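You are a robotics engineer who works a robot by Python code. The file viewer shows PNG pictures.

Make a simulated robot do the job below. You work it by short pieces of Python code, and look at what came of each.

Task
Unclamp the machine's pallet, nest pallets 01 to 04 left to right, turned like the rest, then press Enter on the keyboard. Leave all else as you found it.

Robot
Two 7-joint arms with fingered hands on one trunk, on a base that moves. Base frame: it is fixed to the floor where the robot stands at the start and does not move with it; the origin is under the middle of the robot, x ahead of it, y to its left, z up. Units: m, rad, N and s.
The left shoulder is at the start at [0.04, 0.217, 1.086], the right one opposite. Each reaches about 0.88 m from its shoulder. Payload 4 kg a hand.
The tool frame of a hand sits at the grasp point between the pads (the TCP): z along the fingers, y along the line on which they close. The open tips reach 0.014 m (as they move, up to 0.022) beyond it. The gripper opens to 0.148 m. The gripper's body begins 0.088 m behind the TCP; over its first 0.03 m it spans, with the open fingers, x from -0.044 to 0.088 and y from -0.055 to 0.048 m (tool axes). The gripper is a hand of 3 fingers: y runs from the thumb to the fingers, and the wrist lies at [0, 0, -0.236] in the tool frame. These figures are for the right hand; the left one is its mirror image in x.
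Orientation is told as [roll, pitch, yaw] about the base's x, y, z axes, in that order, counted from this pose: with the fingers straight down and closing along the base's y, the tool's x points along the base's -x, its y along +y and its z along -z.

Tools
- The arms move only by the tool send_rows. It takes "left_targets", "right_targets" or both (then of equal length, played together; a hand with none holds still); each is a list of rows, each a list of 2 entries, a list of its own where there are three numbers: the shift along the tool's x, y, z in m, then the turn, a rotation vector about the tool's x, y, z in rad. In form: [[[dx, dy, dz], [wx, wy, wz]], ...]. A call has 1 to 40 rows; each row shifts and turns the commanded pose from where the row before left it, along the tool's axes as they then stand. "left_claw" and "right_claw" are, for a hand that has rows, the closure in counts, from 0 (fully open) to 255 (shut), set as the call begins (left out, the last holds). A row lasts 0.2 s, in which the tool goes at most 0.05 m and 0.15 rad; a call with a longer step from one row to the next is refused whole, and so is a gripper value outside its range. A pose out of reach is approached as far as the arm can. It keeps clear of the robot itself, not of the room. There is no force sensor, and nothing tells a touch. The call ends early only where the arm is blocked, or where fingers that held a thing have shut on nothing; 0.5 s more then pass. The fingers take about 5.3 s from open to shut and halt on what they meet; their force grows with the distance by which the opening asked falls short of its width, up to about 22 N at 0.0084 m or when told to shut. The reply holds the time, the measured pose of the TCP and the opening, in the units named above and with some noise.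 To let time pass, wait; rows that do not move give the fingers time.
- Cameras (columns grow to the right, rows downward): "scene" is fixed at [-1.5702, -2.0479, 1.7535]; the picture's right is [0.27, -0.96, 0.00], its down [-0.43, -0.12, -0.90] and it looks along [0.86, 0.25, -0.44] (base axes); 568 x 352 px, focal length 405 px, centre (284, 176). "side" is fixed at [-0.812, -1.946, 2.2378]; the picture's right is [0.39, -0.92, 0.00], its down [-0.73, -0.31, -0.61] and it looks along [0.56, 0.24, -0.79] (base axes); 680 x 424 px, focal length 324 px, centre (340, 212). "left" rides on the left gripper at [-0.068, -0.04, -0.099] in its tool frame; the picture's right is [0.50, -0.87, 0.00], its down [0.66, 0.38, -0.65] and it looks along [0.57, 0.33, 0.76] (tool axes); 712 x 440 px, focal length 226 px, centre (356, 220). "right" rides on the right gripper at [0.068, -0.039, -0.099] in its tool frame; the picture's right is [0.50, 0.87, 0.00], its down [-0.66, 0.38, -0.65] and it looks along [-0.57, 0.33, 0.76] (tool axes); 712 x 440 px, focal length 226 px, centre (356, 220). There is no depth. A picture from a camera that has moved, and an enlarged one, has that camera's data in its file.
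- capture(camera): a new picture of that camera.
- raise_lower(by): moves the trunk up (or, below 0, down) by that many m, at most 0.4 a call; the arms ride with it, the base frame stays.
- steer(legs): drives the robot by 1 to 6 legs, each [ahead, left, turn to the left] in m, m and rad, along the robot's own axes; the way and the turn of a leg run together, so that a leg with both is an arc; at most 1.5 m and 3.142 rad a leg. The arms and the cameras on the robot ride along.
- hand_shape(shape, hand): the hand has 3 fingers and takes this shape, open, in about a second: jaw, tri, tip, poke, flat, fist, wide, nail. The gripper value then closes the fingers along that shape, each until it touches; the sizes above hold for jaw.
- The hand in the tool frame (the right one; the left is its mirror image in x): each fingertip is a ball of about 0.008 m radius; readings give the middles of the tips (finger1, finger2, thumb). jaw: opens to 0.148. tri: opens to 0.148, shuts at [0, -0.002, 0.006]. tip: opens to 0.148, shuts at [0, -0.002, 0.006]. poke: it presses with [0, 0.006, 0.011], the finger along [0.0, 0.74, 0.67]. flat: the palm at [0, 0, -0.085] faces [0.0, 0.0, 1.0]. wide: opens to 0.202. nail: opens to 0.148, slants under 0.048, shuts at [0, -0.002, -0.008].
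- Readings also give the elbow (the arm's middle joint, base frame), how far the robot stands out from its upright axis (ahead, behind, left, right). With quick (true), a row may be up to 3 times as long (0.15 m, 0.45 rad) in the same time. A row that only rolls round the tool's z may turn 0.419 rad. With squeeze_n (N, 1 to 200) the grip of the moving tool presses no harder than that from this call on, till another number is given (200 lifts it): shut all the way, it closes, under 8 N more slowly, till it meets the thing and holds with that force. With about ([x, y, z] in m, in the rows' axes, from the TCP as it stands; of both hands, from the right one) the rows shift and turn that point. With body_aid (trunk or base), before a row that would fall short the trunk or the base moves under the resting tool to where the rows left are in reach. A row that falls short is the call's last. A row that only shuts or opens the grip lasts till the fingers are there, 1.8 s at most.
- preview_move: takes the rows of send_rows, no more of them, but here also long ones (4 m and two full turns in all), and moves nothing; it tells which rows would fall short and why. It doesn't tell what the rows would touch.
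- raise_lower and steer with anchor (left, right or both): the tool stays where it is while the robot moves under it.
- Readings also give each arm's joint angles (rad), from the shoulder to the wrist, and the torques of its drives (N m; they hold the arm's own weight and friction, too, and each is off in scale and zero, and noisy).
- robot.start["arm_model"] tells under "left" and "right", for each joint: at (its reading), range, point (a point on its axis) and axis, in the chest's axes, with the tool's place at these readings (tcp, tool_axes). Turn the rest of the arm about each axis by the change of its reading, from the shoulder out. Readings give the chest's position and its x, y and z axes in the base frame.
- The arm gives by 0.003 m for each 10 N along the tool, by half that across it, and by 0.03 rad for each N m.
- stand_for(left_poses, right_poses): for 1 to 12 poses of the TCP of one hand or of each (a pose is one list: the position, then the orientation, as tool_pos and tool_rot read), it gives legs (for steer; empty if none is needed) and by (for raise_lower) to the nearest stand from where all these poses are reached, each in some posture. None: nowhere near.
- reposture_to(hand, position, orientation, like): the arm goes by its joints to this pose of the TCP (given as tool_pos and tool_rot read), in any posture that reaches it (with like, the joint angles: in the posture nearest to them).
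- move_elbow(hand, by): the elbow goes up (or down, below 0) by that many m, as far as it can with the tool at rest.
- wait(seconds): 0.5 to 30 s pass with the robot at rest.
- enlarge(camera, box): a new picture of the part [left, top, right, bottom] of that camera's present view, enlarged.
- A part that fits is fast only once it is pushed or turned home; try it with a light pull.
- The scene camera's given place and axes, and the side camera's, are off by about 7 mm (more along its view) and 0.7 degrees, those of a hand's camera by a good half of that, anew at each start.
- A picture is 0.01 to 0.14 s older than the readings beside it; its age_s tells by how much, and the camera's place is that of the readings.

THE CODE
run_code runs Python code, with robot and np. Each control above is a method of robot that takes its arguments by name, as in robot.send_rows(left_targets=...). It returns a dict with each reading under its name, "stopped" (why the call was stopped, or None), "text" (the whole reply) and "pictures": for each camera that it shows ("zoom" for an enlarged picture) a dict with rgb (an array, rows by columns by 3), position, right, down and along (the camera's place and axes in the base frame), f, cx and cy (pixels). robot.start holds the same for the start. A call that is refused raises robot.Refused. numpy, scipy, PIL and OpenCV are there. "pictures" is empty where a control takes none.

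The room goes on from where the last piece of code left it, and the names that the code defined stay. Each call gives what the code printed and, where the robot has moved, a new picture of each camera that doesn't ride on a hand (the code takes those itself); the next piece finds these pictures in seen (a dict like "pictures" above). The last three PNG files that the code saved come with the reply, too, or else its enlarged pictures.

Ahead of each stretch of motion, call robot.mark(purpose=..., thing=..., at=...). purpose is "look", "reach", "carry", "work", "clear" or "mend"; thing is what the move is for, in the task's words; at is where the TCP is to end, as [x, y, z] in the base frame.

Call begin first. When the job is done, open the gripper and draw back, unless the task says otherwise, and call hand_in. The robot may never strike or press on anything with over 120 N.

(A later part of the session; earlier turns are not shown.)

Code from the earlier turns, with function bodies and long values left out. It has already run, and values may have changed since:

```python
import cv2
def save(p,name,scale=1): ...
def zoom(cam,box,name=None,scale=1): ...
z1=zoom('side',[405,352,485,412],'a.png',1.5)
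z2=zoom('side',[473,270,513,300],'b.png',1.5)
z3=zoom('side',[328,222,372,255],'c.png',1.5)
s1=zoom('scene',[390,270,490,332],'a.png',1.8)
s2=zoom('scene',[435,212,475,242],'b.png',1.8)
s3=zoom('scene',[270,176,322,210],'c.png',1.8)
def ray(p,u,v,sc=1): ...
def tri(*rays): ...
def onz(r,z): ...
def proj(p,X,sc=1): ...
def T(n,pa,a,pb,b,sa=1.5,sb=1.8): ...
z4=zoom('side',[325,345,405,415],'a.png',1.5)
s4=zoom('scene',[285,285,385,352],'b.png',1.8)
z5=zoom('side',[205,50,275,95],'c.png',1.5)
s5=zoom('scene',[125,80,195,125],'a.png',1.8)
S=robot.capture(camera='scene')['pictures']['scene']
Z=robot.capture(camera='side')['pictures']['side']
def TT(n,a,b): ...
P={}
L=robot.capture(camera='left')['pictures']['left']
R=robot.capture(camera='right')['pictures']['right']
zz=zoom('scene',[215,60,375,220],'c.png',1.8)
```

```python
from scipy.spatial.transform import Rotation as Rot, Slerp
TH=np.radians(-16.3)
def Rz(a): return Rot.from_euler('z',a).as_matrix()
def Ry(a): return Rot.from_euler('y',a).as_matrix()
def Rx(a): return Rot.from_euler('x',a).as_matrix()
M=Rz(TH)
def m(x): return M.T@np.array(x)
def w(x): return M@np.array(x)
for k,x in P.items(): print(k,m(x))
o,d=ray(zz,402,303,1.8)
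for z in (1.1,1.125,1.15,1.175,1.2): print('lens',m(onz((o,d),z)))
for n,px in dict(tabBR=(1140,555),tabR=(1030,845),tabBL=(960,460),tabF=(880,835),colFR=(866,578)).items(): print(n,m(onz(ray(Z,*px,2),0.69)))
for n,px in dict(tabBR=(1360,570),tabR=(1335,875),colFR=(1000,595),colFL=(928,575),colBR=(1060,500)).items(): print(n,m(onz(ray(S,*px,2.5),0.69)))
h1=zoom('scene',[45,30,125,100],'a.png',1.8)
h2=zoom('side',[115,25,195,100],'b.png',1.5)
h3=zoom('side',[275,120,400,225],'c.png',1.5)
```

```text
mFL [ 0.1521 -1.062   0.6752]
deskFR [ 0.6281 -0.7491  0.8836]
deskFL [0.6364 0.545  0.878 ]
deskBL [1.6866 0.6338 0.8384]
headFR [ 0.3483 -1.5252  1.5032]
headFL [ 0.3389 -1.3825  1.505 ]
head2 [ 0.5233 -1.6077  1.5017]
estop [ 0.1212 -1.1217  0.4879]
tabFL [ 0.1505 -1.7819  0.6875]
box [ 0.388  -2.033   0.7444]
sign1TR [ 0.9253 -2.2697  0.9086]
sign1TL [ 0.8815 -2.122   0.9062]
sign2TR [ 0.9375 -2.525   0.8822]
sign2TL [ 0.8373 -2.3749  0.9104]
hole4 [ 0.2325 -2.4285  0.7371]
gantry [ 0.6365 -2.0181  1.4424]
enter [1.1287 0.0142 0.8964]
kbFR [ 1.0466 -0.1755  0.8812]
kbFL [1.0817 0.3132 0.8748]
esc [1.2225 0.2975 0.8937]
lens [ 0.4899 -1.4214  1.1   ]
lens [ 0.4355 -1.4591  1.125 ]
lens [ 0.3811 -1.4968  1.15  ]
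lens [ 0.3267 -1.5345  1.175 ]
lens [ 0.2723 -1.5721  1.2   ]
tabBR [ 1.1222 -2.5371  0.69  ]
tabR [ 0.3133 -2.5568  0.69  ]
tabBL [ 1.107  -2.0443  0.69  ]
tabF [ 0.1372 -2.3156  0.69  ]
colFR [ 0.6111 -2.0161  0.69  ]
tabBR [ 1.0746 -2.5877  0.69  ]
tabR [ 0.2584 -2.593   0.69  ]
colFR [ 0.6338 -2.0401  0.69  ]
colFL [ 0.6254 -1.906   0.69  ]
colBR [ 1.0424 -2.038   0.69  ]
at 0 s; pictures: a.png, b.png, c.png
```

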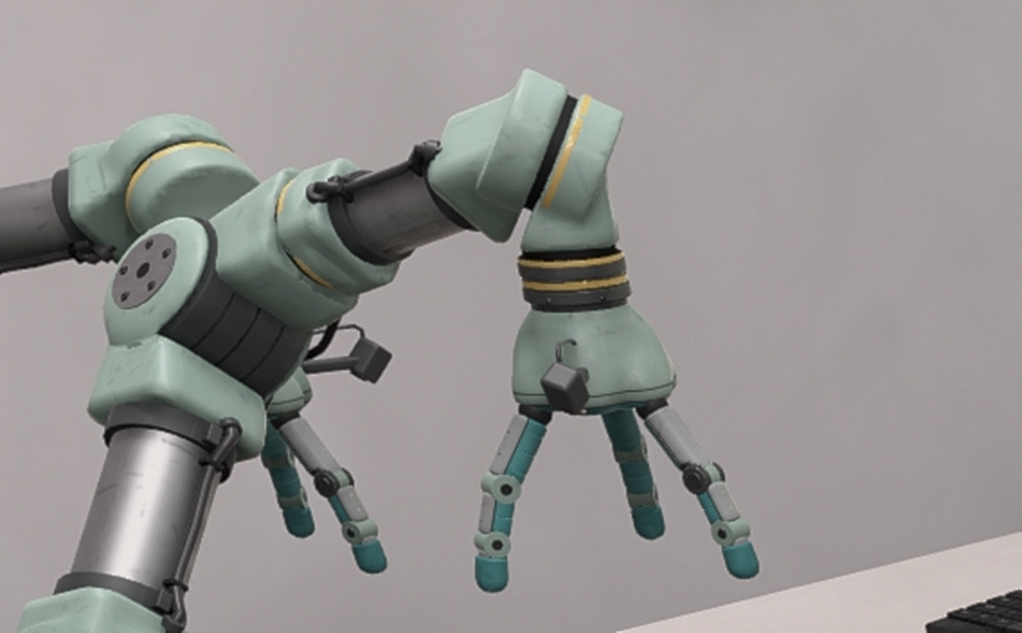

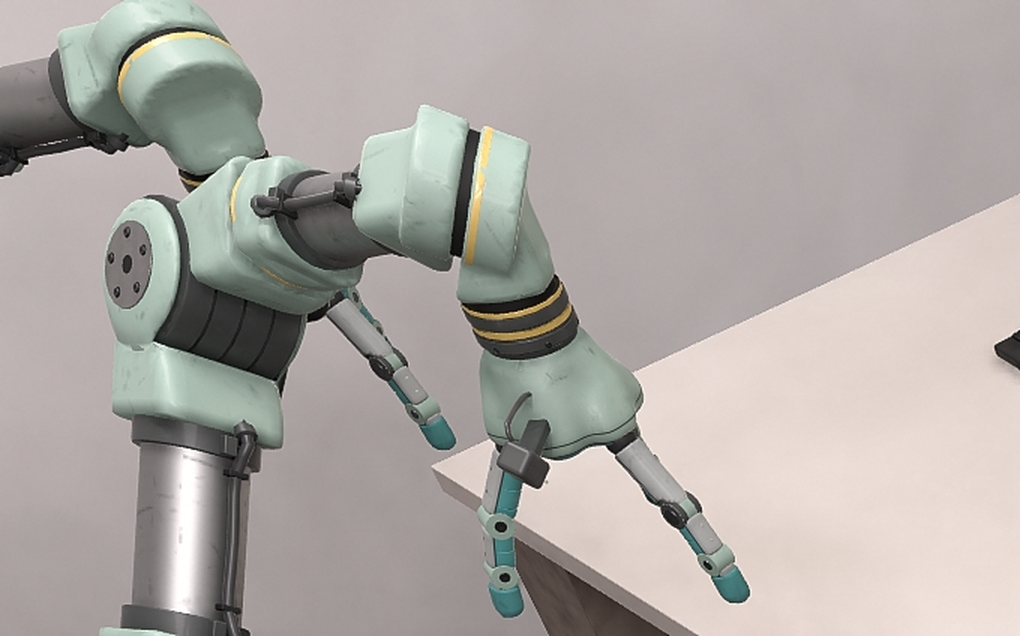

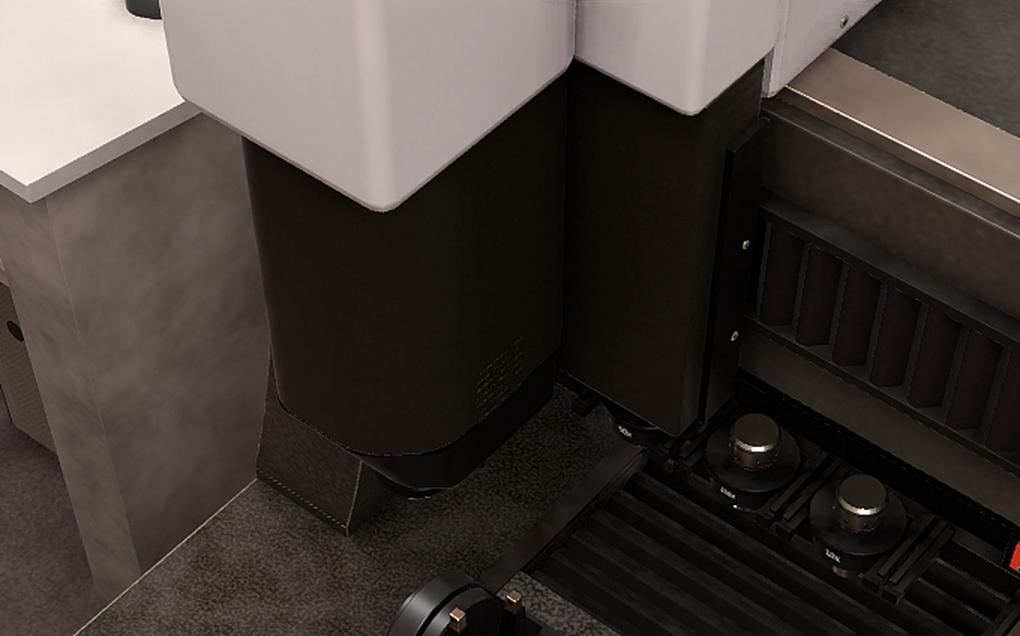

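```python
R0=np.diag([-1.,1,-1])
def rpy2R(r): return Rz(r[2])@Ry(r[1])@Rx(r[0])@R0
def R2rpy(R): return Rot.from_matrix(R@R0.T).as_euler('xyz')
st=robot.start
def pose(h,s=None):
    s=s or st
    return np.array(s[h+'_tool_pos']),rpy2R(s[h+'_tool_rot'])
def tips(h,s=None):
    s=s or st
    p,R=pose(h,s);return p+np.array(s[h+'_fingertips'])@R.T
print(m(T('lens',h3,(420,494),zz,(402,300))))
print(m(T('head low FR',h3,(400,457),zz,(400,217))))
print(m(T('head low R back',h3,(560,349),zz,(490,187))))
print(m(T('carriage FR',h3,(680,438),zz,(570,224))))
print(m(T('screw',h3,(735,336),zz,(599,157))))
print(m(T('lens 10x',h3,(840,572),zz,(688,316))))
print(m(T('lens 100x',h3,(740,507),zz,(616,296))))
for h in ('right','left'):
    print(h,proj(h1,tips(h),1.8),proj(h2,tips(h),1.5))
print(T('r thumb',h2,(507,601),h1,(491,575)),tips('right')[2])
print(T('r f2',h2,(734,587),h1,(742,562)),tips('right')[2])
print(T('l th',h2,(441,436),h1,(371,558)),tips('left')[2])
print(T('wrist top',h2,(425,105),h1,(527,70)))
```

```text
lens [ 0.0007 -1.5206  1.1321] [0.0046, 0.0046]
[ 0.4274 -1.4593  1.1321]
head low FR [-0.06   -1.5399  1.2469] [0.005, 0.005]
[ 0.3747 -1.4949  1.2469]
head low R back [ 0.0755 -1.599   1.2443] [0.005, 0.005]
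[ 0.5213 -1.5135  1.2443]
carriage FR [ 0.054  -1.696   1.2171] [0.0032, 0.0032]
[ 0.5279 -1.6127  1.2171]
screw [ 0.1022 -1.7146  1.2791] [0.004, 0.004]
[ 0.5794 -1.617   1.2791]
lens 10x [ 0.0596 -1.8251  1.1232] [0.0062, 0.0062]
[ 0.5694 -1.735   1.1232]
lens 100x [ 0.0833 -1.7409  1.1293] [0.0063, 0.0063]
[ 0.5685 -1.6475  1.1293]
right [[477.7721 529.6051]
 [633.8275 474.4283]
 [726.6774 513.7237]] [[501.8789 633.19  ]
 [649.8571 521.0457]
 [724.668  616.9809]]
left [[282.7308 476.2542]
 [124.8263 523.7749]
 [355.2709 511.2943]] [[372.7759 386.5742]
 [229.5974 479.4005]
 [431.2531 466.8772]]
r thumb [ 0.3292 -0.289   1.1499] [0.0102, 0.0102]
[ 0.3292 -0.289   1.1499] [ 0.3207 -0.4942  1.1996]
r f2 [ 0.4077 -0.417   1.1473] [0.0096, 0.0096]
[ 0.4077 -0.417   1.1473] [ 0.3207 -0.4942  1.1996]
l th [0.5562 0.0222 1.0828] [0.0109, 0.0109]
[0.5562 0.0222 1.0828] [ 0.4528 -0.086   1.1423]
wrist top [ 0.4144 -0.3214  1.4493] [0.0116, 0.0116]
[ 0.4144 -0.3214  1.4493]
at 0 s; pictures: none, as the robot has not moved
```

```python
from scipy.optimize import least_squares
def nrm(p,uv,sc): return np.array([(uv[0]/sc-p['cx'])/p['f'],(uv[1]/sc-p['cy'])/p['f']])
def camR(p):
    R=np.array([p['right'],p['down'],p['along']]).T
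    U,_,Vt=np.linalg.svd(R);return U@Vt
C0={'scene':(np.array(S['position']),camR(S)),'side':(np.array(Z['position']),camR(Z))}
ties={}
def tie(n,pa,a,pb,b,sa=1.5,sb=1.8): ties[n]=(nrm(pa,a,sa),nrm(pb,b,sb))
for n,pa,a,pb,b in [('hole2',z1,(474,357),s1,(414,351)),('04top',z1,(331,157),s1,(201,138)),('02top',z1,(718,460),s1,(704,317)),('06top',z1,(620,123),s1,(501,88)),('07top',z1,(816,270),s1,(751,172)),
 ('03top',z3,(491,218),s3,(488,192)),('03FL',z3,(310,319),s3,(310,318)),('03FR',z3,(475,429),s3,(494,375)),('03ML',z3,(380,250),s3,(371,272)),('03MR',z3,(542,355),s3,(555,325)),('postRF',z3,(708,399),s3,(757,184)),
 ('01hole',z2,(341,318),s2,(385,357)),('01corner',z2,(549,422),s2,(620,343)),('01ball',z2,(632,352),s2,(697,362)),
 ('CLAMP',z4,(233,284),s4,(173,488)),('START',z4,(292,337),s4,(263,530)),('PARK',z4,(353,392),s4,(355,574)),('LED',z4,(256,176),s4,(192,282)),('STOP',z4,(516,364),s4,(572,315)),('washer',z4,(906,140),s4,(995,86)),('washer2',z1,(917,569),s1,(959,464)),
 ('enter',z5,(517,345),s5,(527,301)),('kbFR',z5,(637,557),s5,(667,421)),('kbFL',z5,(117,236),s5,(102,283)),('lens',h3,(420,494),zz,(402,300)),('screw',h3,(735,336),zz,(599,157))]: tie(n,pa,a,pb,b)
known=[]
tr=tips('right',robot.start);tl=tips('left',robot.start)
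for X,uv in [(tr[0],(491,576)),(tr[1],(649,524)),(tr[2],(742,562)),(tl[0],(300,524)),(tl[2],(371,558))]: known.append(('scene',X,nrm(h1,uv,1.8)))
for X,uv in [(tr[0],(508,601)),(tr[2],(734,587)),(tl[2],(441,436))]: known.append(('side',X,nrm(h2,uv,1.5)))
CAL={}
def fitcams(extra=None):
    names=list(ties)
    def cams(x):
        return {c:(C0[c][0]+C0[c][1]@x[6*i:6*i+3],C0[c][1]@Rot.from_rotvec(x[6*i+3:6*i+6]).as_matrix()) for i,c in enumerate(('side','scene'))}
    def pr(c,X):
        d=c[1].T@(X-c[0]);return d[:2]/d[2]
    def pts(C):
        out={}
        for n in names:
            rs=[]
            for c,q in zip(('side','scene'),ties[n]):
                d=C[c][1]@np.r_[q,1];rs.append((C[c][0],d/np.linalg.norm(d)))
            out[n]=tri(*rs)[0]
        return out
    def res(x):
        C=cams(x);r=list(x/np.array([.005,.005,.012,.008,.008,.008]*2))
        X=pts(C)
        for n in names:
            for c,q in zip(('side','scene'),ties[n]): r+=list((pr(C[c],X[n])-q)/0.0004)
        for c,Xk,q in known: r+=list((pr(C[c],Xk)-q)/0.0007)
        r+=[(X['04top'][2]-X['02top'][2])/.0007,(X['04top'][2]-X['06top'][2])/.0007,(X['04top'][2]-X['07top'][2])/.0007,(X['kbFR'][2]-X['kbFL'][2])/.003]
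        if extra: r+=extra(X)
        return np.array(r)
    s=least_squares(res,np.zeros(12),loss='soft_l1')
    CAL.update(cams(s.x));print(s.x,np.abs(res(s.x)).max())
    return pts(CAL)
X=fitcams()
for n in X: print(n,X[n],m(X[n]))
def fix(p,c):
    q=dict(p);q['position']=CAL[c][0];q['right'],q['down'],q['along']=CAL[c][1].T;return q
```

```text
[ 0.0008  0.0018  0.     -0.0048 -0.0007 -0.0091 -0.0009  0.0006  0.0036  0.0152 -0.0015 -0.0051] 1.9058553089783923
hole2 [-0.4276 -2.2324  0.781 ] [ 0.2162 -2.2627  0.781 ]
04top [-0.3934 -2.159   0.8243] [ 0.2283 -2.1826  0.8243]
02top [-0.4367 -2.3128  0.8244] [ 0.2299 -2.3424  0.8244]
06top [-0.3372 -2.2574  0.8237] [ 0.3099 -2.2613  0.8237]
07top [-0.359  -2.3347  0.824 ] [ 0.3107 -2.3416  0.824 ]
03top [ 0.0089 -1.6442  0.928 ] [ 0.47   -1.5756  0.928 ]
03FL [-0.0231 -1.6087  0.9045] [ 0.4293 -1.5505  0.9045]
03FR [-0.0355 -1.6584  0.9029] [ 0.4314 -1.6017  0.9029]
03ML [ 0.0028 -1.6168  0.9053] [ 0.4564 -1.551   0.9053]
03MR [-0.0093 -1.6662  0.9042] [ 0.4587 -1.6018  0.9042]
postRF [-0.0419 -1.7208  0.9658] [ 0.4427 -1.6634  0.9658]
01hole [ 0.0922 -2.3291  0.7757] [ 0.7421 -2.2096  0.7757]
01corner [ 0.0702 -2.3688  0.8   ] [ 0.7322 -2.2539  0.8   ]
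01ball [ 0.1114 -2.392   0.7741] [ 0.7783 -2.2646  0.7741]
CLAMP [-0.5421 -1.8108  0.6242] [-0.0121 -1.8901  0.6242]
START [-0.5521 -1.8473  0.6244] [-0.0114 -1.928   0.6244]
PARK [-0.5623 -1.884   0.6244] [-0.0109 -1.9661  0.6244]
LED [-0.5053 -1.8073  0.6905] [ 0.0223 -1.8764  0.6905]
STOP [-0.5419 -1.9521  0.7493] [ 0.0278 -2.0257  0.7493]
washer [-0.3794 -2.0876  0.7478] [ 0.2218 -2.1102  0.7478]
washer2 [-0.4315 -2.3971  0.7809] [ 0.2587 -2.4219  0.7809]
enter [ 0.9265 -0.414   0.9856] [ 1.0054 -0.1374  0.9856]
kbFR [ 0.8124 -0.5569  0.9669] [ 0.9361 -0.3065  0.9669]
kbFL [ 0.9573 -0.1379  0.9665] [0.9575 0.1364 0.9665]
lens [-0.0417 -1.5361  1.1743] [ 0.3911 -1.486   1.1743]
screw [ 0.0552 -1.7219  1.3182] [ 0.5362 -1.6372  1.3182]
at 0 s; pictures: none, as the robot has not moved
```

```python
def TM(n,pa,a,pb,b,sa=1.5,sb=1.8):
    x,e=tri(ray(fix(pa,'side'),*a,sa),ray(fix(pb,'scene'),*b,sb));print(n,m(x),e);return m(x)
for n,a,b in [('mach FL',(480,496),(422,568)),('desk FR',(518,303),(468,357)),('head FR',(633,308),(672,129)),('estop',(501,547),(443,665)),('mainsw',(537,584),(490,750)),('table FL',(678,660),(745,697)),('box FR',(826,641),(957,641)),('sign1 TR',(1047,506),(1191,456)),('sign1 TL',(979,485),(1102,447)),('sign2 TR',(1157,571),(1347,503)),('sign2 TL',(1080,558),(1248,490)),('hole4',(958,830),(1204,808)),('gantry',(978,374),(1050,172))]: TM(n,Z,a,S,b,2,2.5)
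for n,a,b in [('head low FR',(400,457),(400,217)),('head low R back',(560,349),(490,187)),('carriage FR',(680,438),(570,224)),('10x',(840,572),(688,316)),('100x',(740,507),(616,296))]: TM(n,h3,a,zz,b)
TM('wrist top',h2,(425,105),h1,(527,70));print(m(pose('right')[0]))
for n,px in dict(tabBR=(1140,555),tabR=(1030,845),tabBL=(960,460),tabF=(880,835),colFR=(866,578)).items(): print(n,m(onz(ray(fix(Z,'side'),*px,2),0.748)))
for n,px in dict(tabBR=(1360,570),tabR=(1335,875),colFR=(1000,595),colFL=(928,575),colBR=(1060,500)).items(): print(n,m(onz(ray(fix(S,'scene'),*px,2.5),0.748)))
for n,px in dict(wallA=(1065,315),wallB=(1359,440),cornerBR=(1359,847),cornerBL=(0,847),wallL=(0,398),baseR=(387,440),baseF=(310,506)).items(): print(n,m(onz(ray(fix(Z,'side'),*px,2),0.0)))
AM=robot.start['arm_model']
def fk(h,q):
    a=AM[h];R=np.eye(3);t=np.zeros(3);pts=[]
    for i in range(7):
        p=np.array(a['point'][i]);ax=np.array(a['axis'][i]);ax=ax/np.linalg.norm(ax)
        pts.append(R@p+t)
        Ri=Rot.from_rotvec(ax*(q[i]-a['at'][i])).as_matrix()
        t=t+R@(p-Ri@p);R=R@Ri
    return R@np.array(a['tcp'])+t,R@np.array(a['tool_axes']).T,np.array(pts)
def ik(h,p,R,q0,wq=0.003):
    lo,hi=np.array(AM[h]['range']).T
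    def res(q):
        pp,RR,_=fk(h,q)
        return np.r_[pp-p,0.3*Rot.from_matrix(RR@R.T).as_rotvec(),wq*(q-q0)]
    s=least_squares(res,np.clip(q0,lo+.031,hi-.031),bounds=(lo+.03,hi-.03))
    return s.x,np.linalg.norm(res(s.x)[:6])
for h in ('left','right'): print(fk(h,st[h+'_joint angles'])[0])
a=zoom('side',[440,230,600,340],'a.png',1.8)
a=zoom('scene',[420,165,568,265],'b.png',2)
a=zoom('left',[480,180,712,440],'c.png',1.5)
```

```text
mach FL [ 0.1229 -1.1119  0.7378] [0.0007, 0.0007]
desk FR [ 0.5657 -0.8223  0.9504] [0.0008, 0.0008]
head FR [ 0.3163 -1.547   1.5298] [0.0013, 0.0013]
estop [ 0.0934 -1.1715  0.561 ] [0.001, 0.001]
mainsw [ 0.1179 -1.2459  0.3735] [0.0024, 0.0024]
table FL [ 0.1306 -1.7974  0.7404] [0.0004, 0.0004]
box FR [ 0.3622 -2.0378  0.7962] [0.0034, 0.0034]
sign1 TR [ 0.8768 -2.263   0.963 ] [0.0011, 0.0011]
sign1 TL [ 0.8318 -2.1212  0.9617] [0.0014, 0.0014]
sign2 TR [ 0.8949 -2.5096  0.9342] [0.0, 0.0]
sign2 TL [ 0.7967 -2.3651  0.961 ] [0.0002, 0.0002]
hole4 [ 0.2186 -2.4217  0.7812] [0.0006, 0.0006]
gantry [ 0.5976 -2.0208  1.474 ] [0.0011, 0.0011]
head low FR [ 0.3418 -1.5189  1.283 ] [0.0003, 0.0003]
head low R back [ 0.4801 -1.5382  1.2841] [0.0002, 0.0002]
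carriage FR [ 0.4882 -1.6328  1.2572] [0.0012, 0.0012]
10x [ 0.53   -1.7501  1.1667] [0.0023, 0.0023]
100x [ 0.5274 -1.6665  1.1735] [0.0021, 0.0021]
wrist top [ 0.4275 -0.2915  1.4848] [0.0, 0.0]
[ 0.4239 -0.3053  1.2053]
tabBR [ 1.0743 -2.5228  0.748 ]
tabR [ 0.2955 -2.5478  0.748 ]
tabBL [ 1.0532 -2.0483  0.748 ]
tabF [ 0.1237 -2.3165  0.748 ]
colFR [ 0.5765 -2.0249  0.748 ]
tabBR [ 1.0328 -2.5679  0.748 ]
tabR [ 0.2272 -2.5739  0.748 ]
colFR [ 0.5972 -2.0396  0.748 ]
colFL [ 0.5894 -1.9098  0.748 ]
colBR [ 1.0035 -2.034   0.748 ]
wallA [ 2.8641 -2.0423  0.    ]
wallB [ 2.903  -3.2943  0.    ]
cornerBR [ 1.1719 -3.513   0.    ]
cornerBL [-1.3526 -0.4896  0.    ]
wallL [-0.7471  1.4084  0.    ]
baseR [ 0.223  -0.1059  0.    ]
baseF [-0.163  -0.1481  0.    ]
[ 0.443  -0.0024  0.0678]
[ 0.3107 -0.4106  0.1246]
at 0 s; pictures: a.png, b.png, c.png
```

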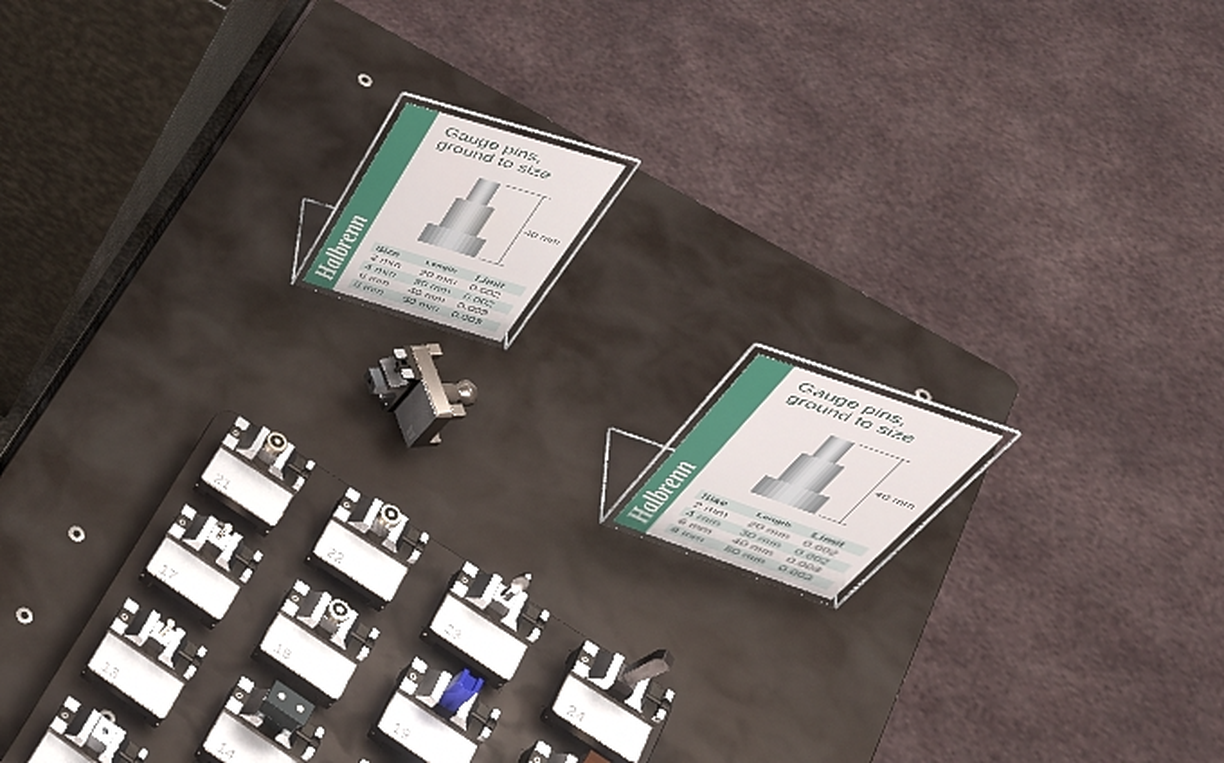

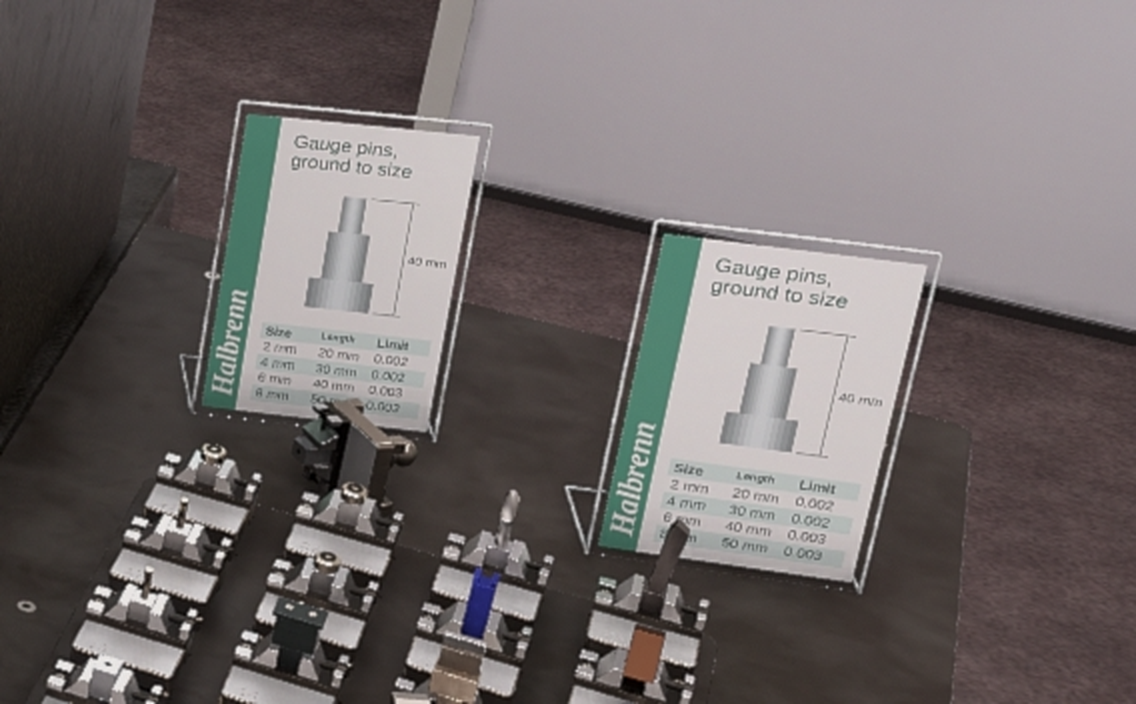

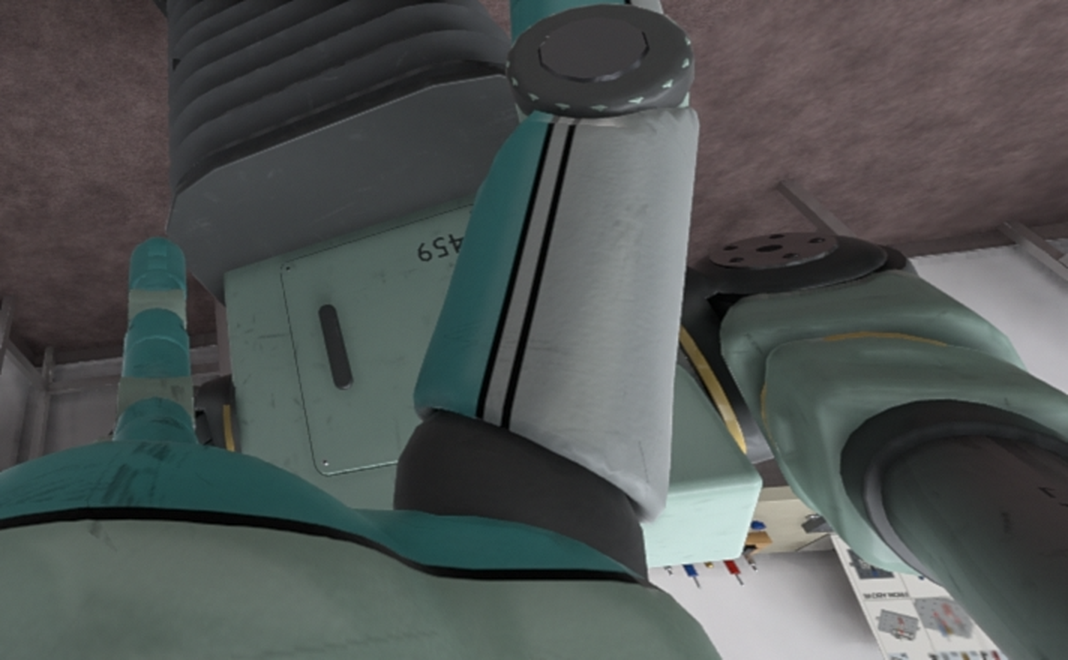

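```python
im=np.ascontiguousarray(cv2.resize(L['rgb'],None,fx=2,fy=2,interpolation=cv2.INTER_CUBIC))
for uv in [(-0.3,-1.07),(-0.62,-2.15),(-0.9,-2.15),(-0.62,-2.9),(-1.5,-2.9),(-1.5,-2)]:
    q=proj(L,w([*uv,0]),2);print(uv,q);cv2.circle(im,tuple(int(t) for t in q),6,(255,0,0),2)
save(im,'a.png')
for px in [(897,378),(1035,402),(980,420),(440,450)]: print(m(onz(ray(L,*px,1.5),0)))
a=zoom('left',[560,0,712,320],'b.png',1.5)
a=zoom('scene',[360,300,568,352],'c.png',2)
```

```text
(-0.3, -1.07) [1184.1805  288.0632]
(-0.62, -2.15) [1559.0423  306.6886]
(-0.9, -2.15) [1478.0137  384.9583]
(-0.62, -2.9) [1917.3848  243.0644]
(-1.5, -2.9) [1586.8701  472.2663]
(-1.5, -2) [1313.5679  508.1638]
[-1.3543 -1.5099  0.    ]
[-1.7927 -2.4023  0.    ]
[-1.932 -2.195  0.   ]
[-1.4658  1.2682  0.    ]
at 0 s; pictures: a.png, b.png, c.png
```

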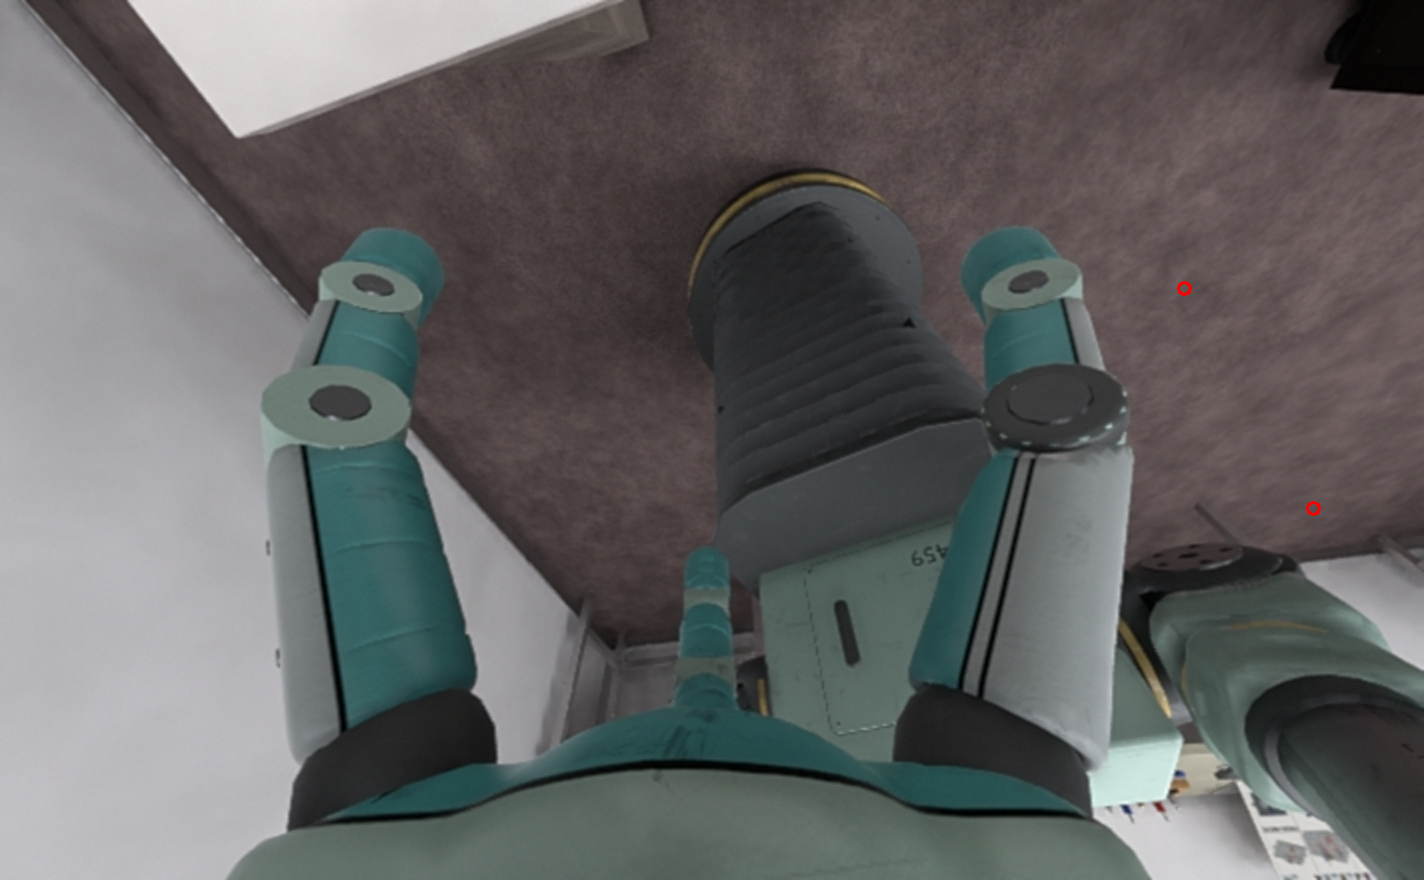

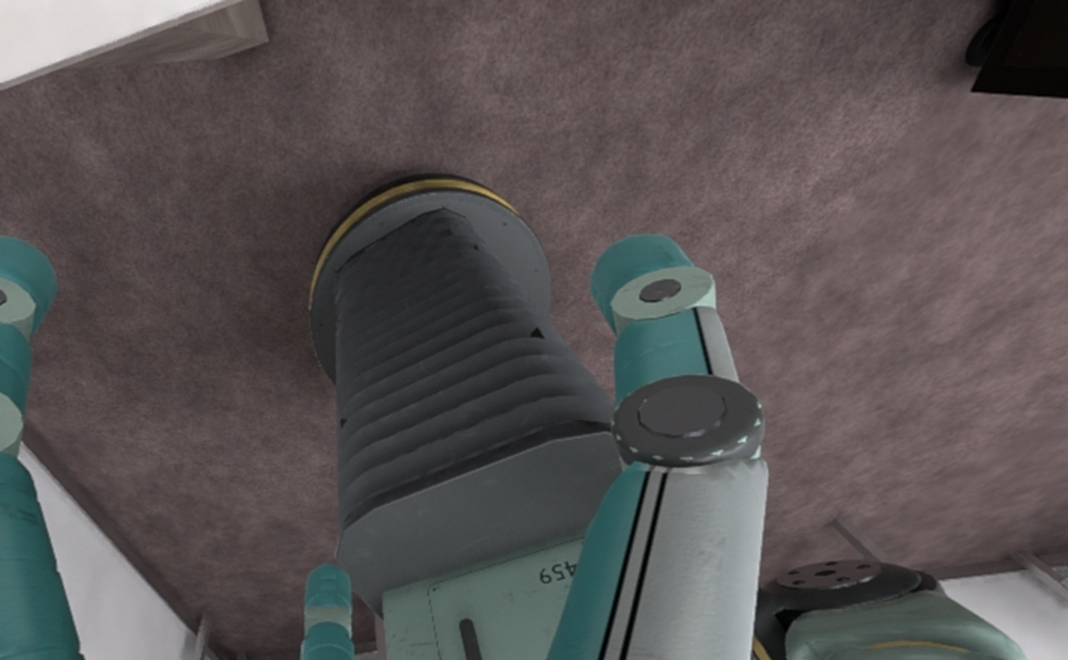

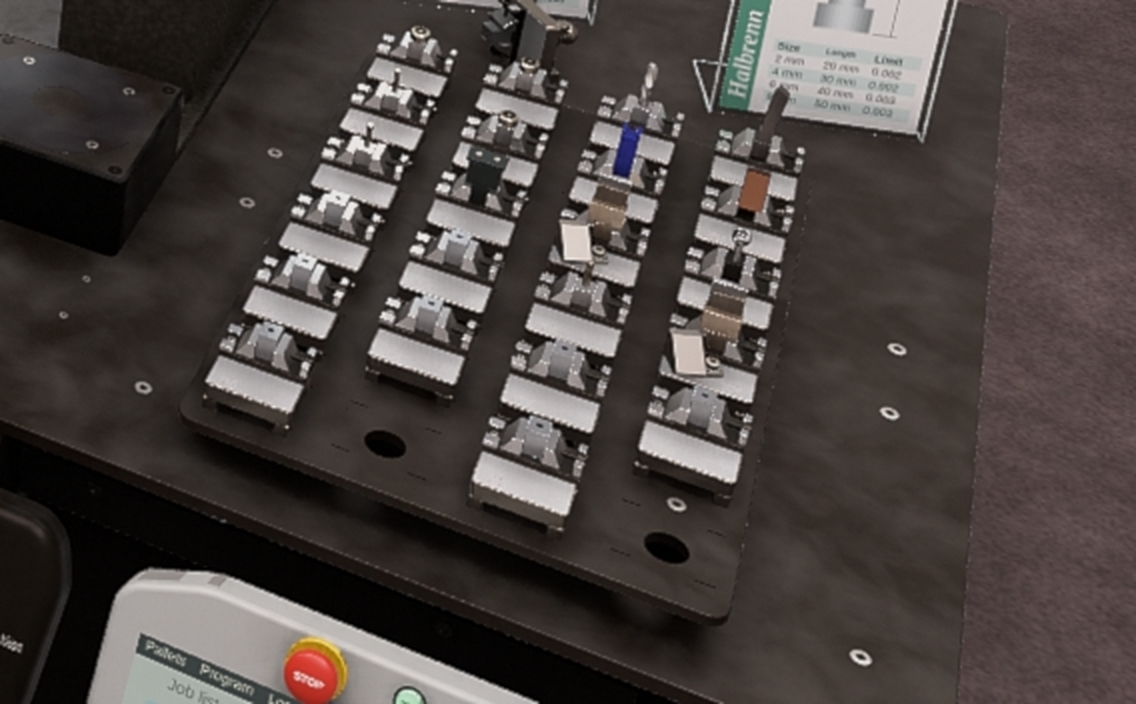

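```python
def upd(r,show=True):
    global st
    if 'left_tool_pos' in r: st=r
    if show: rep(r)
    return r
def base():
    x,y,h=st['robot x, y, heading'];return np.r_[m([x,y,0])[:2],h-TH]
def rep(r=None,h='left'):
    r=r or st
    p,R=pose(h,r);b=base()
    print('t',r['t'],'stopped',r['stopped'],'| base',b[:2],round(np.degrees(b[2]),2),'chest z',r['chest position'][2])
    print('  tcp',m(p),'rpy(m)',np.degrees(R2rpy(M.T@R)).round(2),'gap',r[h+'_finger_gap'],'elbow',m(r[h+'_elbow']))
    print('  q',r[h+'_joint angles'],'tips',r[h+'_fingertips'])
def mark(purpose,thing,at): robot.mark(purpose=purpose,thing=thing,at=[float(t) for t in w(at)])
def leg(a,b,twist=True):
    d=Rz(-a[2])[:2,:2]@(np.array(b[:2])-a[:2]);t=b[2]-a[2]
    if twist and abs(t)>1e-4: d=Rz(-t/2)[:2,:2]@d*(t/2)/np.sin(t/2)
    return [float(d[0]),float(d[1]),float(t)]
mark('reach','CLAMP button of the machine',[-0.012,-1.890,0.624])
l=leg(base(),[-0.42,-1.25,0],twist=False);print(l)
r=upd(robot.steer(legs=[l]))
print(r['text']);print(r['pictures'].keys())
L=robot.capture(camera='left')['pictures']['left']
im=np.ascontiguousarray(cv2.resize(L['rgb'],None,fx=1.5,fy=1.5,interpolation=cv2.INTER_CUBIC))
for uv in [(-0.62,-2.15),(-0.9,-2.15),(-0.62,-2.9),(-1.5,-2.9)]:
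    q=proj(L,w([*uv,0]),1.5);print(uv,q);cv2.circle(im,tuple(int(t) for t in q),6,(255,0,0),2)
save(im,'a.png')
```

```text
[-0.7533671551382475, -1.084830506667038, -0.2834886680750757]
t 6.9 stopped None | base [-0.5926 -1.1967] 0.2 chest z 1.0842
  tcp [-0.1394 -1.2006  1.1485] rpy(m) [ 0.    0.23 -0.2 ] gap 0.148 elbow [-0.268  -0.9615  1.3168]
  q [2.267, 0.138, -1.677, 1.29, -1.672, 2.183, -1.159] tips [[-0.0707, 0.0419, 0.0063], [0.0712, 0.0414, 0.0064], [0.0, -0.0821, 0.0063]]
t: 6.9
left_tool_pos: [-0.4708, -1.1132, 1.1485]
left_tool_rot: [0.0, 0.004, -0.288]
left_finger_gap: 0.148
left_shape: jaw
left_fingertips: [[-0.0707, 0.0419, 0.0063], [0.0712, 0.0414, 0.0064], [0.0, -0.0821, 0.0063]]
left_joint angles: [2.267, 0.138, -1.677, 1.29, -1.672, 2.183, -1.159]
left_joint torques: [18.58, 1.58, 4.87, -2.87, 0.1, 0.11, -0.07]
left_elbow: [-0.5271, -0.8476, 1.3168]
right_tool_pos: [-0.7136, -1.4668, 1.2065]
right_tool_rot: [-0.002, 0.002, -0.288]
right_finger_gap: 0.1479
right_shape: jaw
right_fingertips: [[0.0711, 0.0414, 0.0068], [-0.0709, 0.0413, 0.0059], [0.0005, -0.0822, 0.0057]]
right_joint angles: [2.334, -0.257, 1.349, 1.616, -0.129, 2.391, -0.908]
right_joint torques: [12.14, -0.64, -5.4, -3.49, -0.06, -0.19, 0.01]
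right_elbow: [-0.6663, -1.2125, 1.3412]
trunk travel left (down, up): [-0.256, 0.25]
robot x, y, heading: [-0.9047, -0.9823, -0.281]
stands out: [0.549, 0.276, 0.305, 0.502]
chest position: [-0.8996, -0.9811, 1.0842]
chest axes: [[0.9586, -0.2846, -0.0045], [0.2846, 0.9586, -0.0003], [0.0044, -0.001, 1.0]]
dict_keys([])
(-0.62, -2.15) [910.6371  43.4245]
(-0.9, -2.15) [899.7986 139.8617]
(-0.62, -2.9) [1352.0746 -193.1819]
(-1.5, -2.9) [1138.0876  184.1403]
at 7 s; pictures: scene, side, a.png
```

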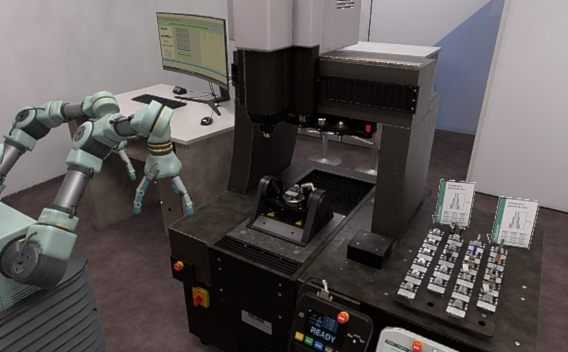

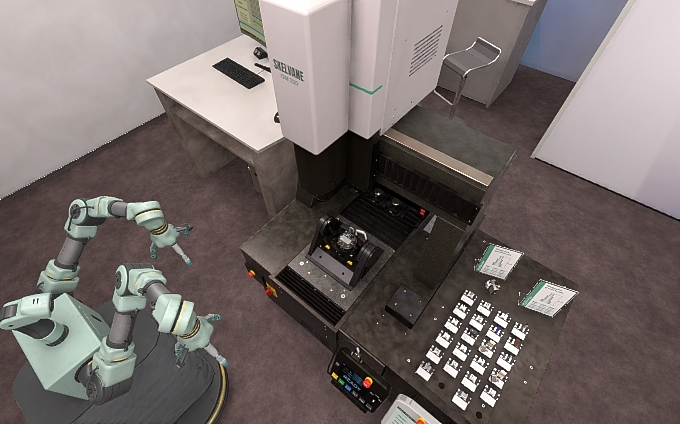

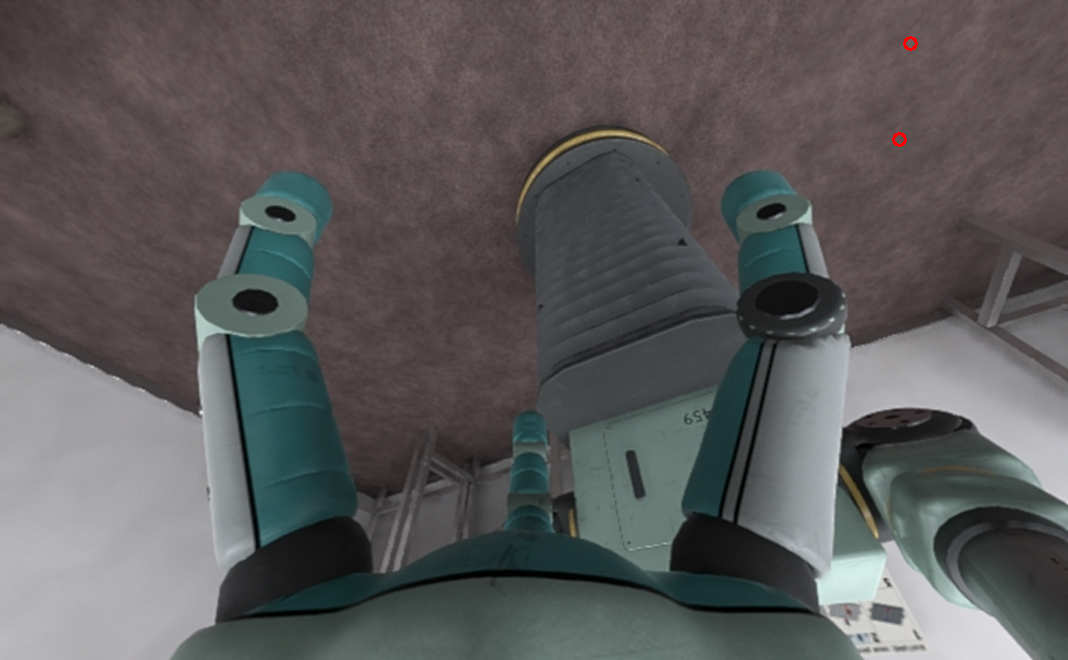

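```python
def zat(cam,Xw,half=None,name=None,sc=None):
    p=fix(S if cam=='scene' else Z,cam);c=proj(p,Xw)
    W,H=(568,352) if cam=='scene' else (680,424)
    hw=half or W/12;hh=hw*H/W
    c=np.clip(c,[hw,hh],[W-hw,H-hh])
    sc=sc or (1.8 if cam=='scene' else 1.5)
    return zoom(cam,[int(round(t)) for t in (c[0]-hw,c[1]-hh,c[0]+hw,c[1]+hh)],name,sc)
stA=st
tr=tips('right');tl=tips('left')
g1=zat('scene',(tr.mean(0)*2+tl[2])/3,70,'a.png')
g2=zat('side',tr.mean(0),57,'b.png')
g3=zat('side',tl.mean(0),57,'c.png')
print(proj(fix(g1,'scene'),tr,1.8),proj(fix(g1,'scene'),tl,1.8),proj(fix(g2,'side'),tr,1.5),proj(fix(g3,'side'),tl,1.5))
print(m(onz(ray(L,962,224,1.5),0)))
```

```text
[[386.8637 438.9123]
 [672.5238 289.1476]
 [768.1624 447.2591]] [[309.6071  92.3158]
 [ 62.2902 190.8563]
 [355.6159 198.2255]] [[263.881  402.6132]
 [609.3218  82.0176]
 [663.0707 483.7262]] [[595.1798 167.1706]
 [308.8036 378.0773]
 [620.7339 430.8525]]
[-1.3724 -2.3886  0.    ]
at 7 s; pictures: a.png, b.png, c.png
```

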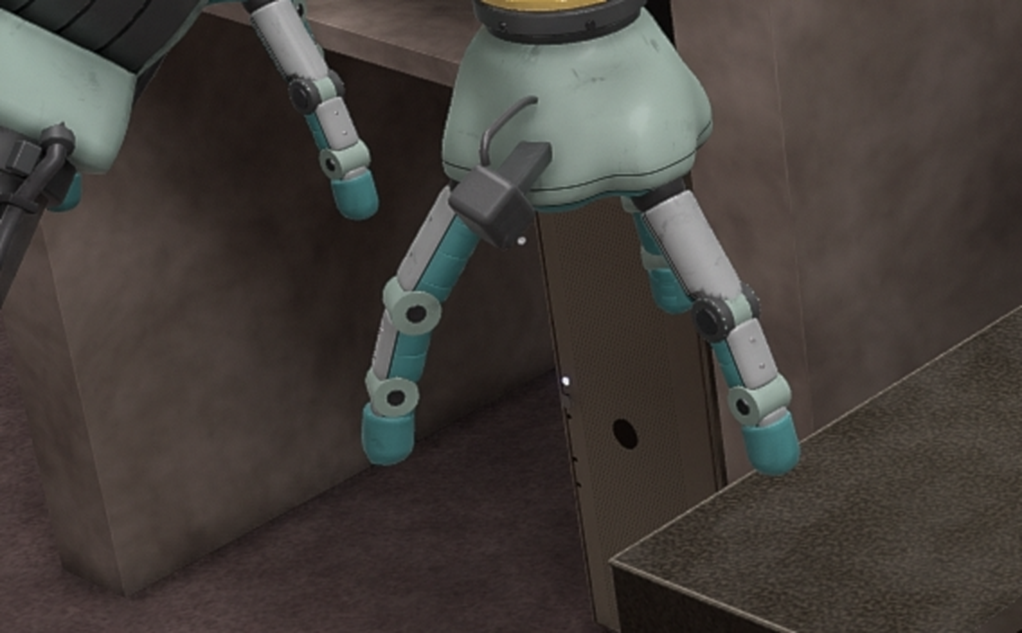

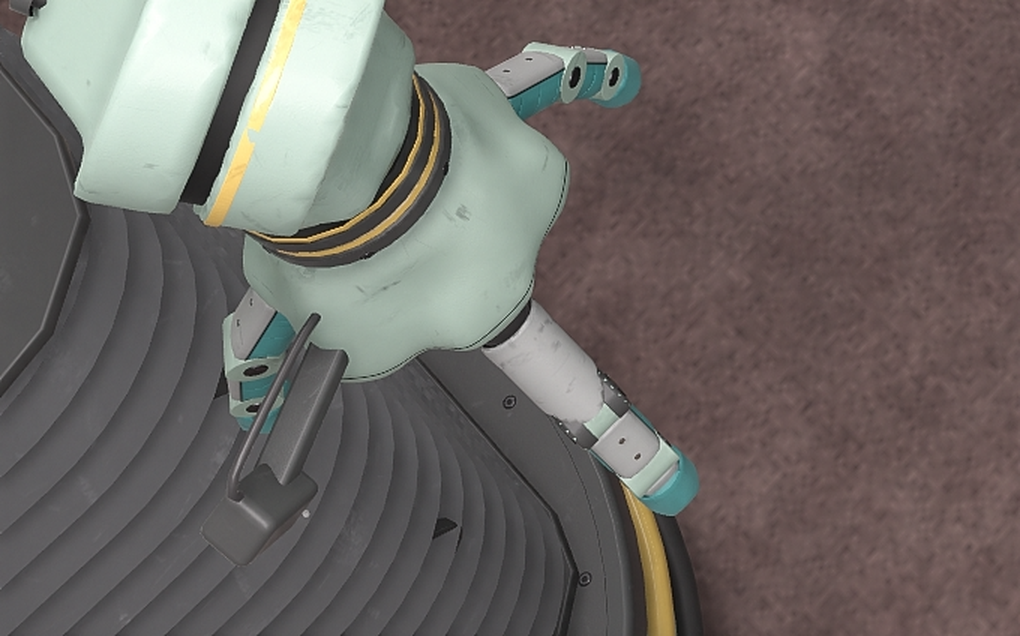

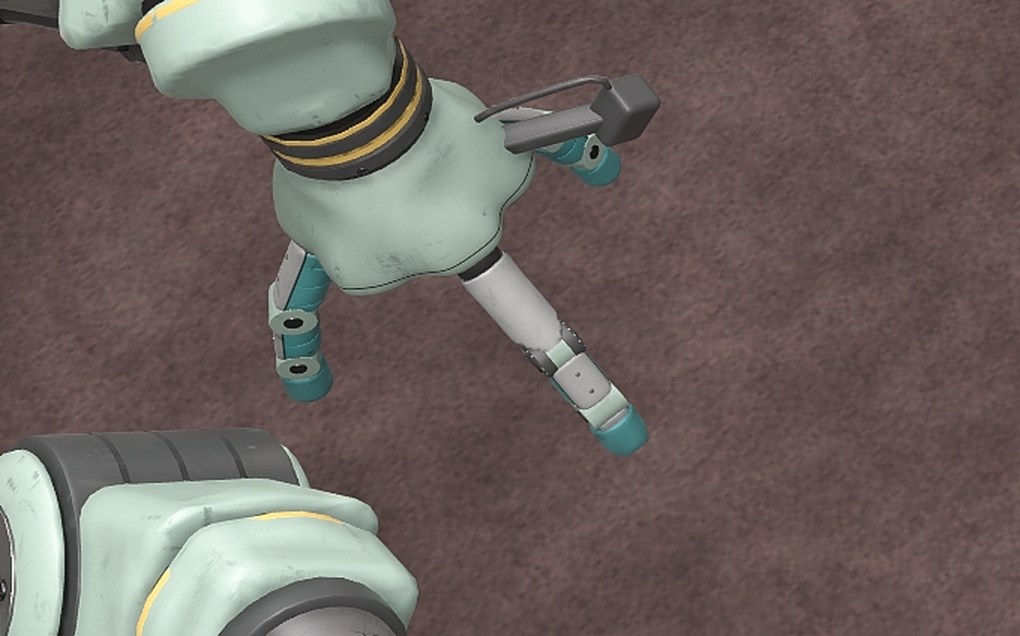

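```python
for Xk,uv in [(tr[0],(388,441)),(tr[1],(673,292)),(tr[2],(773,449)),(tl[2],(357,199))]: known.append(('scene',Xk,nrm(g1,uv,1.8)))
for Xk,uv in [(tr[1],(614,83)),(tr[2],(668,486))]: known.append(('side',Xk,nrm(g2,uv,1.5)))
for Xk,uv in [(tl[0],(599,165)),(tl[1],(308,379)),(tl[2],(624,430))]: known.append(('side',Xk,nrm(g3,uv,1.5)))
X=fitcams()
for n in ('CLAMP','START','PARK','LED','hole2','03top','01corner','enter'): print(n,m(X[n]))
r=upd(robot.steer(legs=[leg(base(),[-0.62,-2.15,0])]))
r=upd(robot.hand_shape(shape='poke',hand='left'))
L=robot.capture(camera='left')['pictures']['left'];save(L,'a.png',1.5)
g1=zat('scene',pose('left')[0]+[0,0,.04],70,'b.png')
```

```text
[-0.0014  0.0034  0.0024 -0.0042 -0.0006 -0.0082 -0.0028 -0.      0.007   0.015  -0.0015 -0.0044] 1.8769777283917737
CLAMP [-0.0135 -1.888   0.6262]
START [-0.0129 -1.9257  0.6264]
PARK [-0.0124 -1.9638  0.6264]
LED [ 0.0208 -1.8744  0.6923]
hole2 [ 0.2138 -2.2597  0.7826]
03top [ 0.4677 -1.5746  0.9289]
01corner [ 0.7285 -2.2512  0.8011]
enter [ 1.0044 -0.1377  0.9857]
t 11.8 stopped None | base [-0.6233 -2.1381] 0.26 chest z 1.0854
  tcp [-0.171  -2.1405  1.1481] rpy(m) [0.17 0.11 0.2 ] gap 0.148 elbow [-0.3017 -1.8988  1.3185]
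  q [2.267, 0.14, -1.677, 1.292, -1.672, 2.183, -1.161] tips [[-0.0707, 0.0419, 0.0063], [0.0712, 0.0414, 0.0064], [0.0, -0.0821, 0.0063]]
t 13.4 stopped None | base [-0.6232 -2.1375] 0.26 chest z 1.0852
  tcp [-0.1689 -2.1379  1.1487] rpy(m) [0.06 0.11 0.2 ] gap 0.0 elbow [-0.3012 -1.8966  1.3161]
  q [2.267, 0.136, -1.677, 1.29, -1.672, 2.183, -1.159] tips [[-0.0147, 0.0092, -0.0307], [0.0143, 0.009, -0.0299], [0.0004, 0.0039, 0.0048]]
at 13 s; pictures: scene, side, a.png, b.png
```

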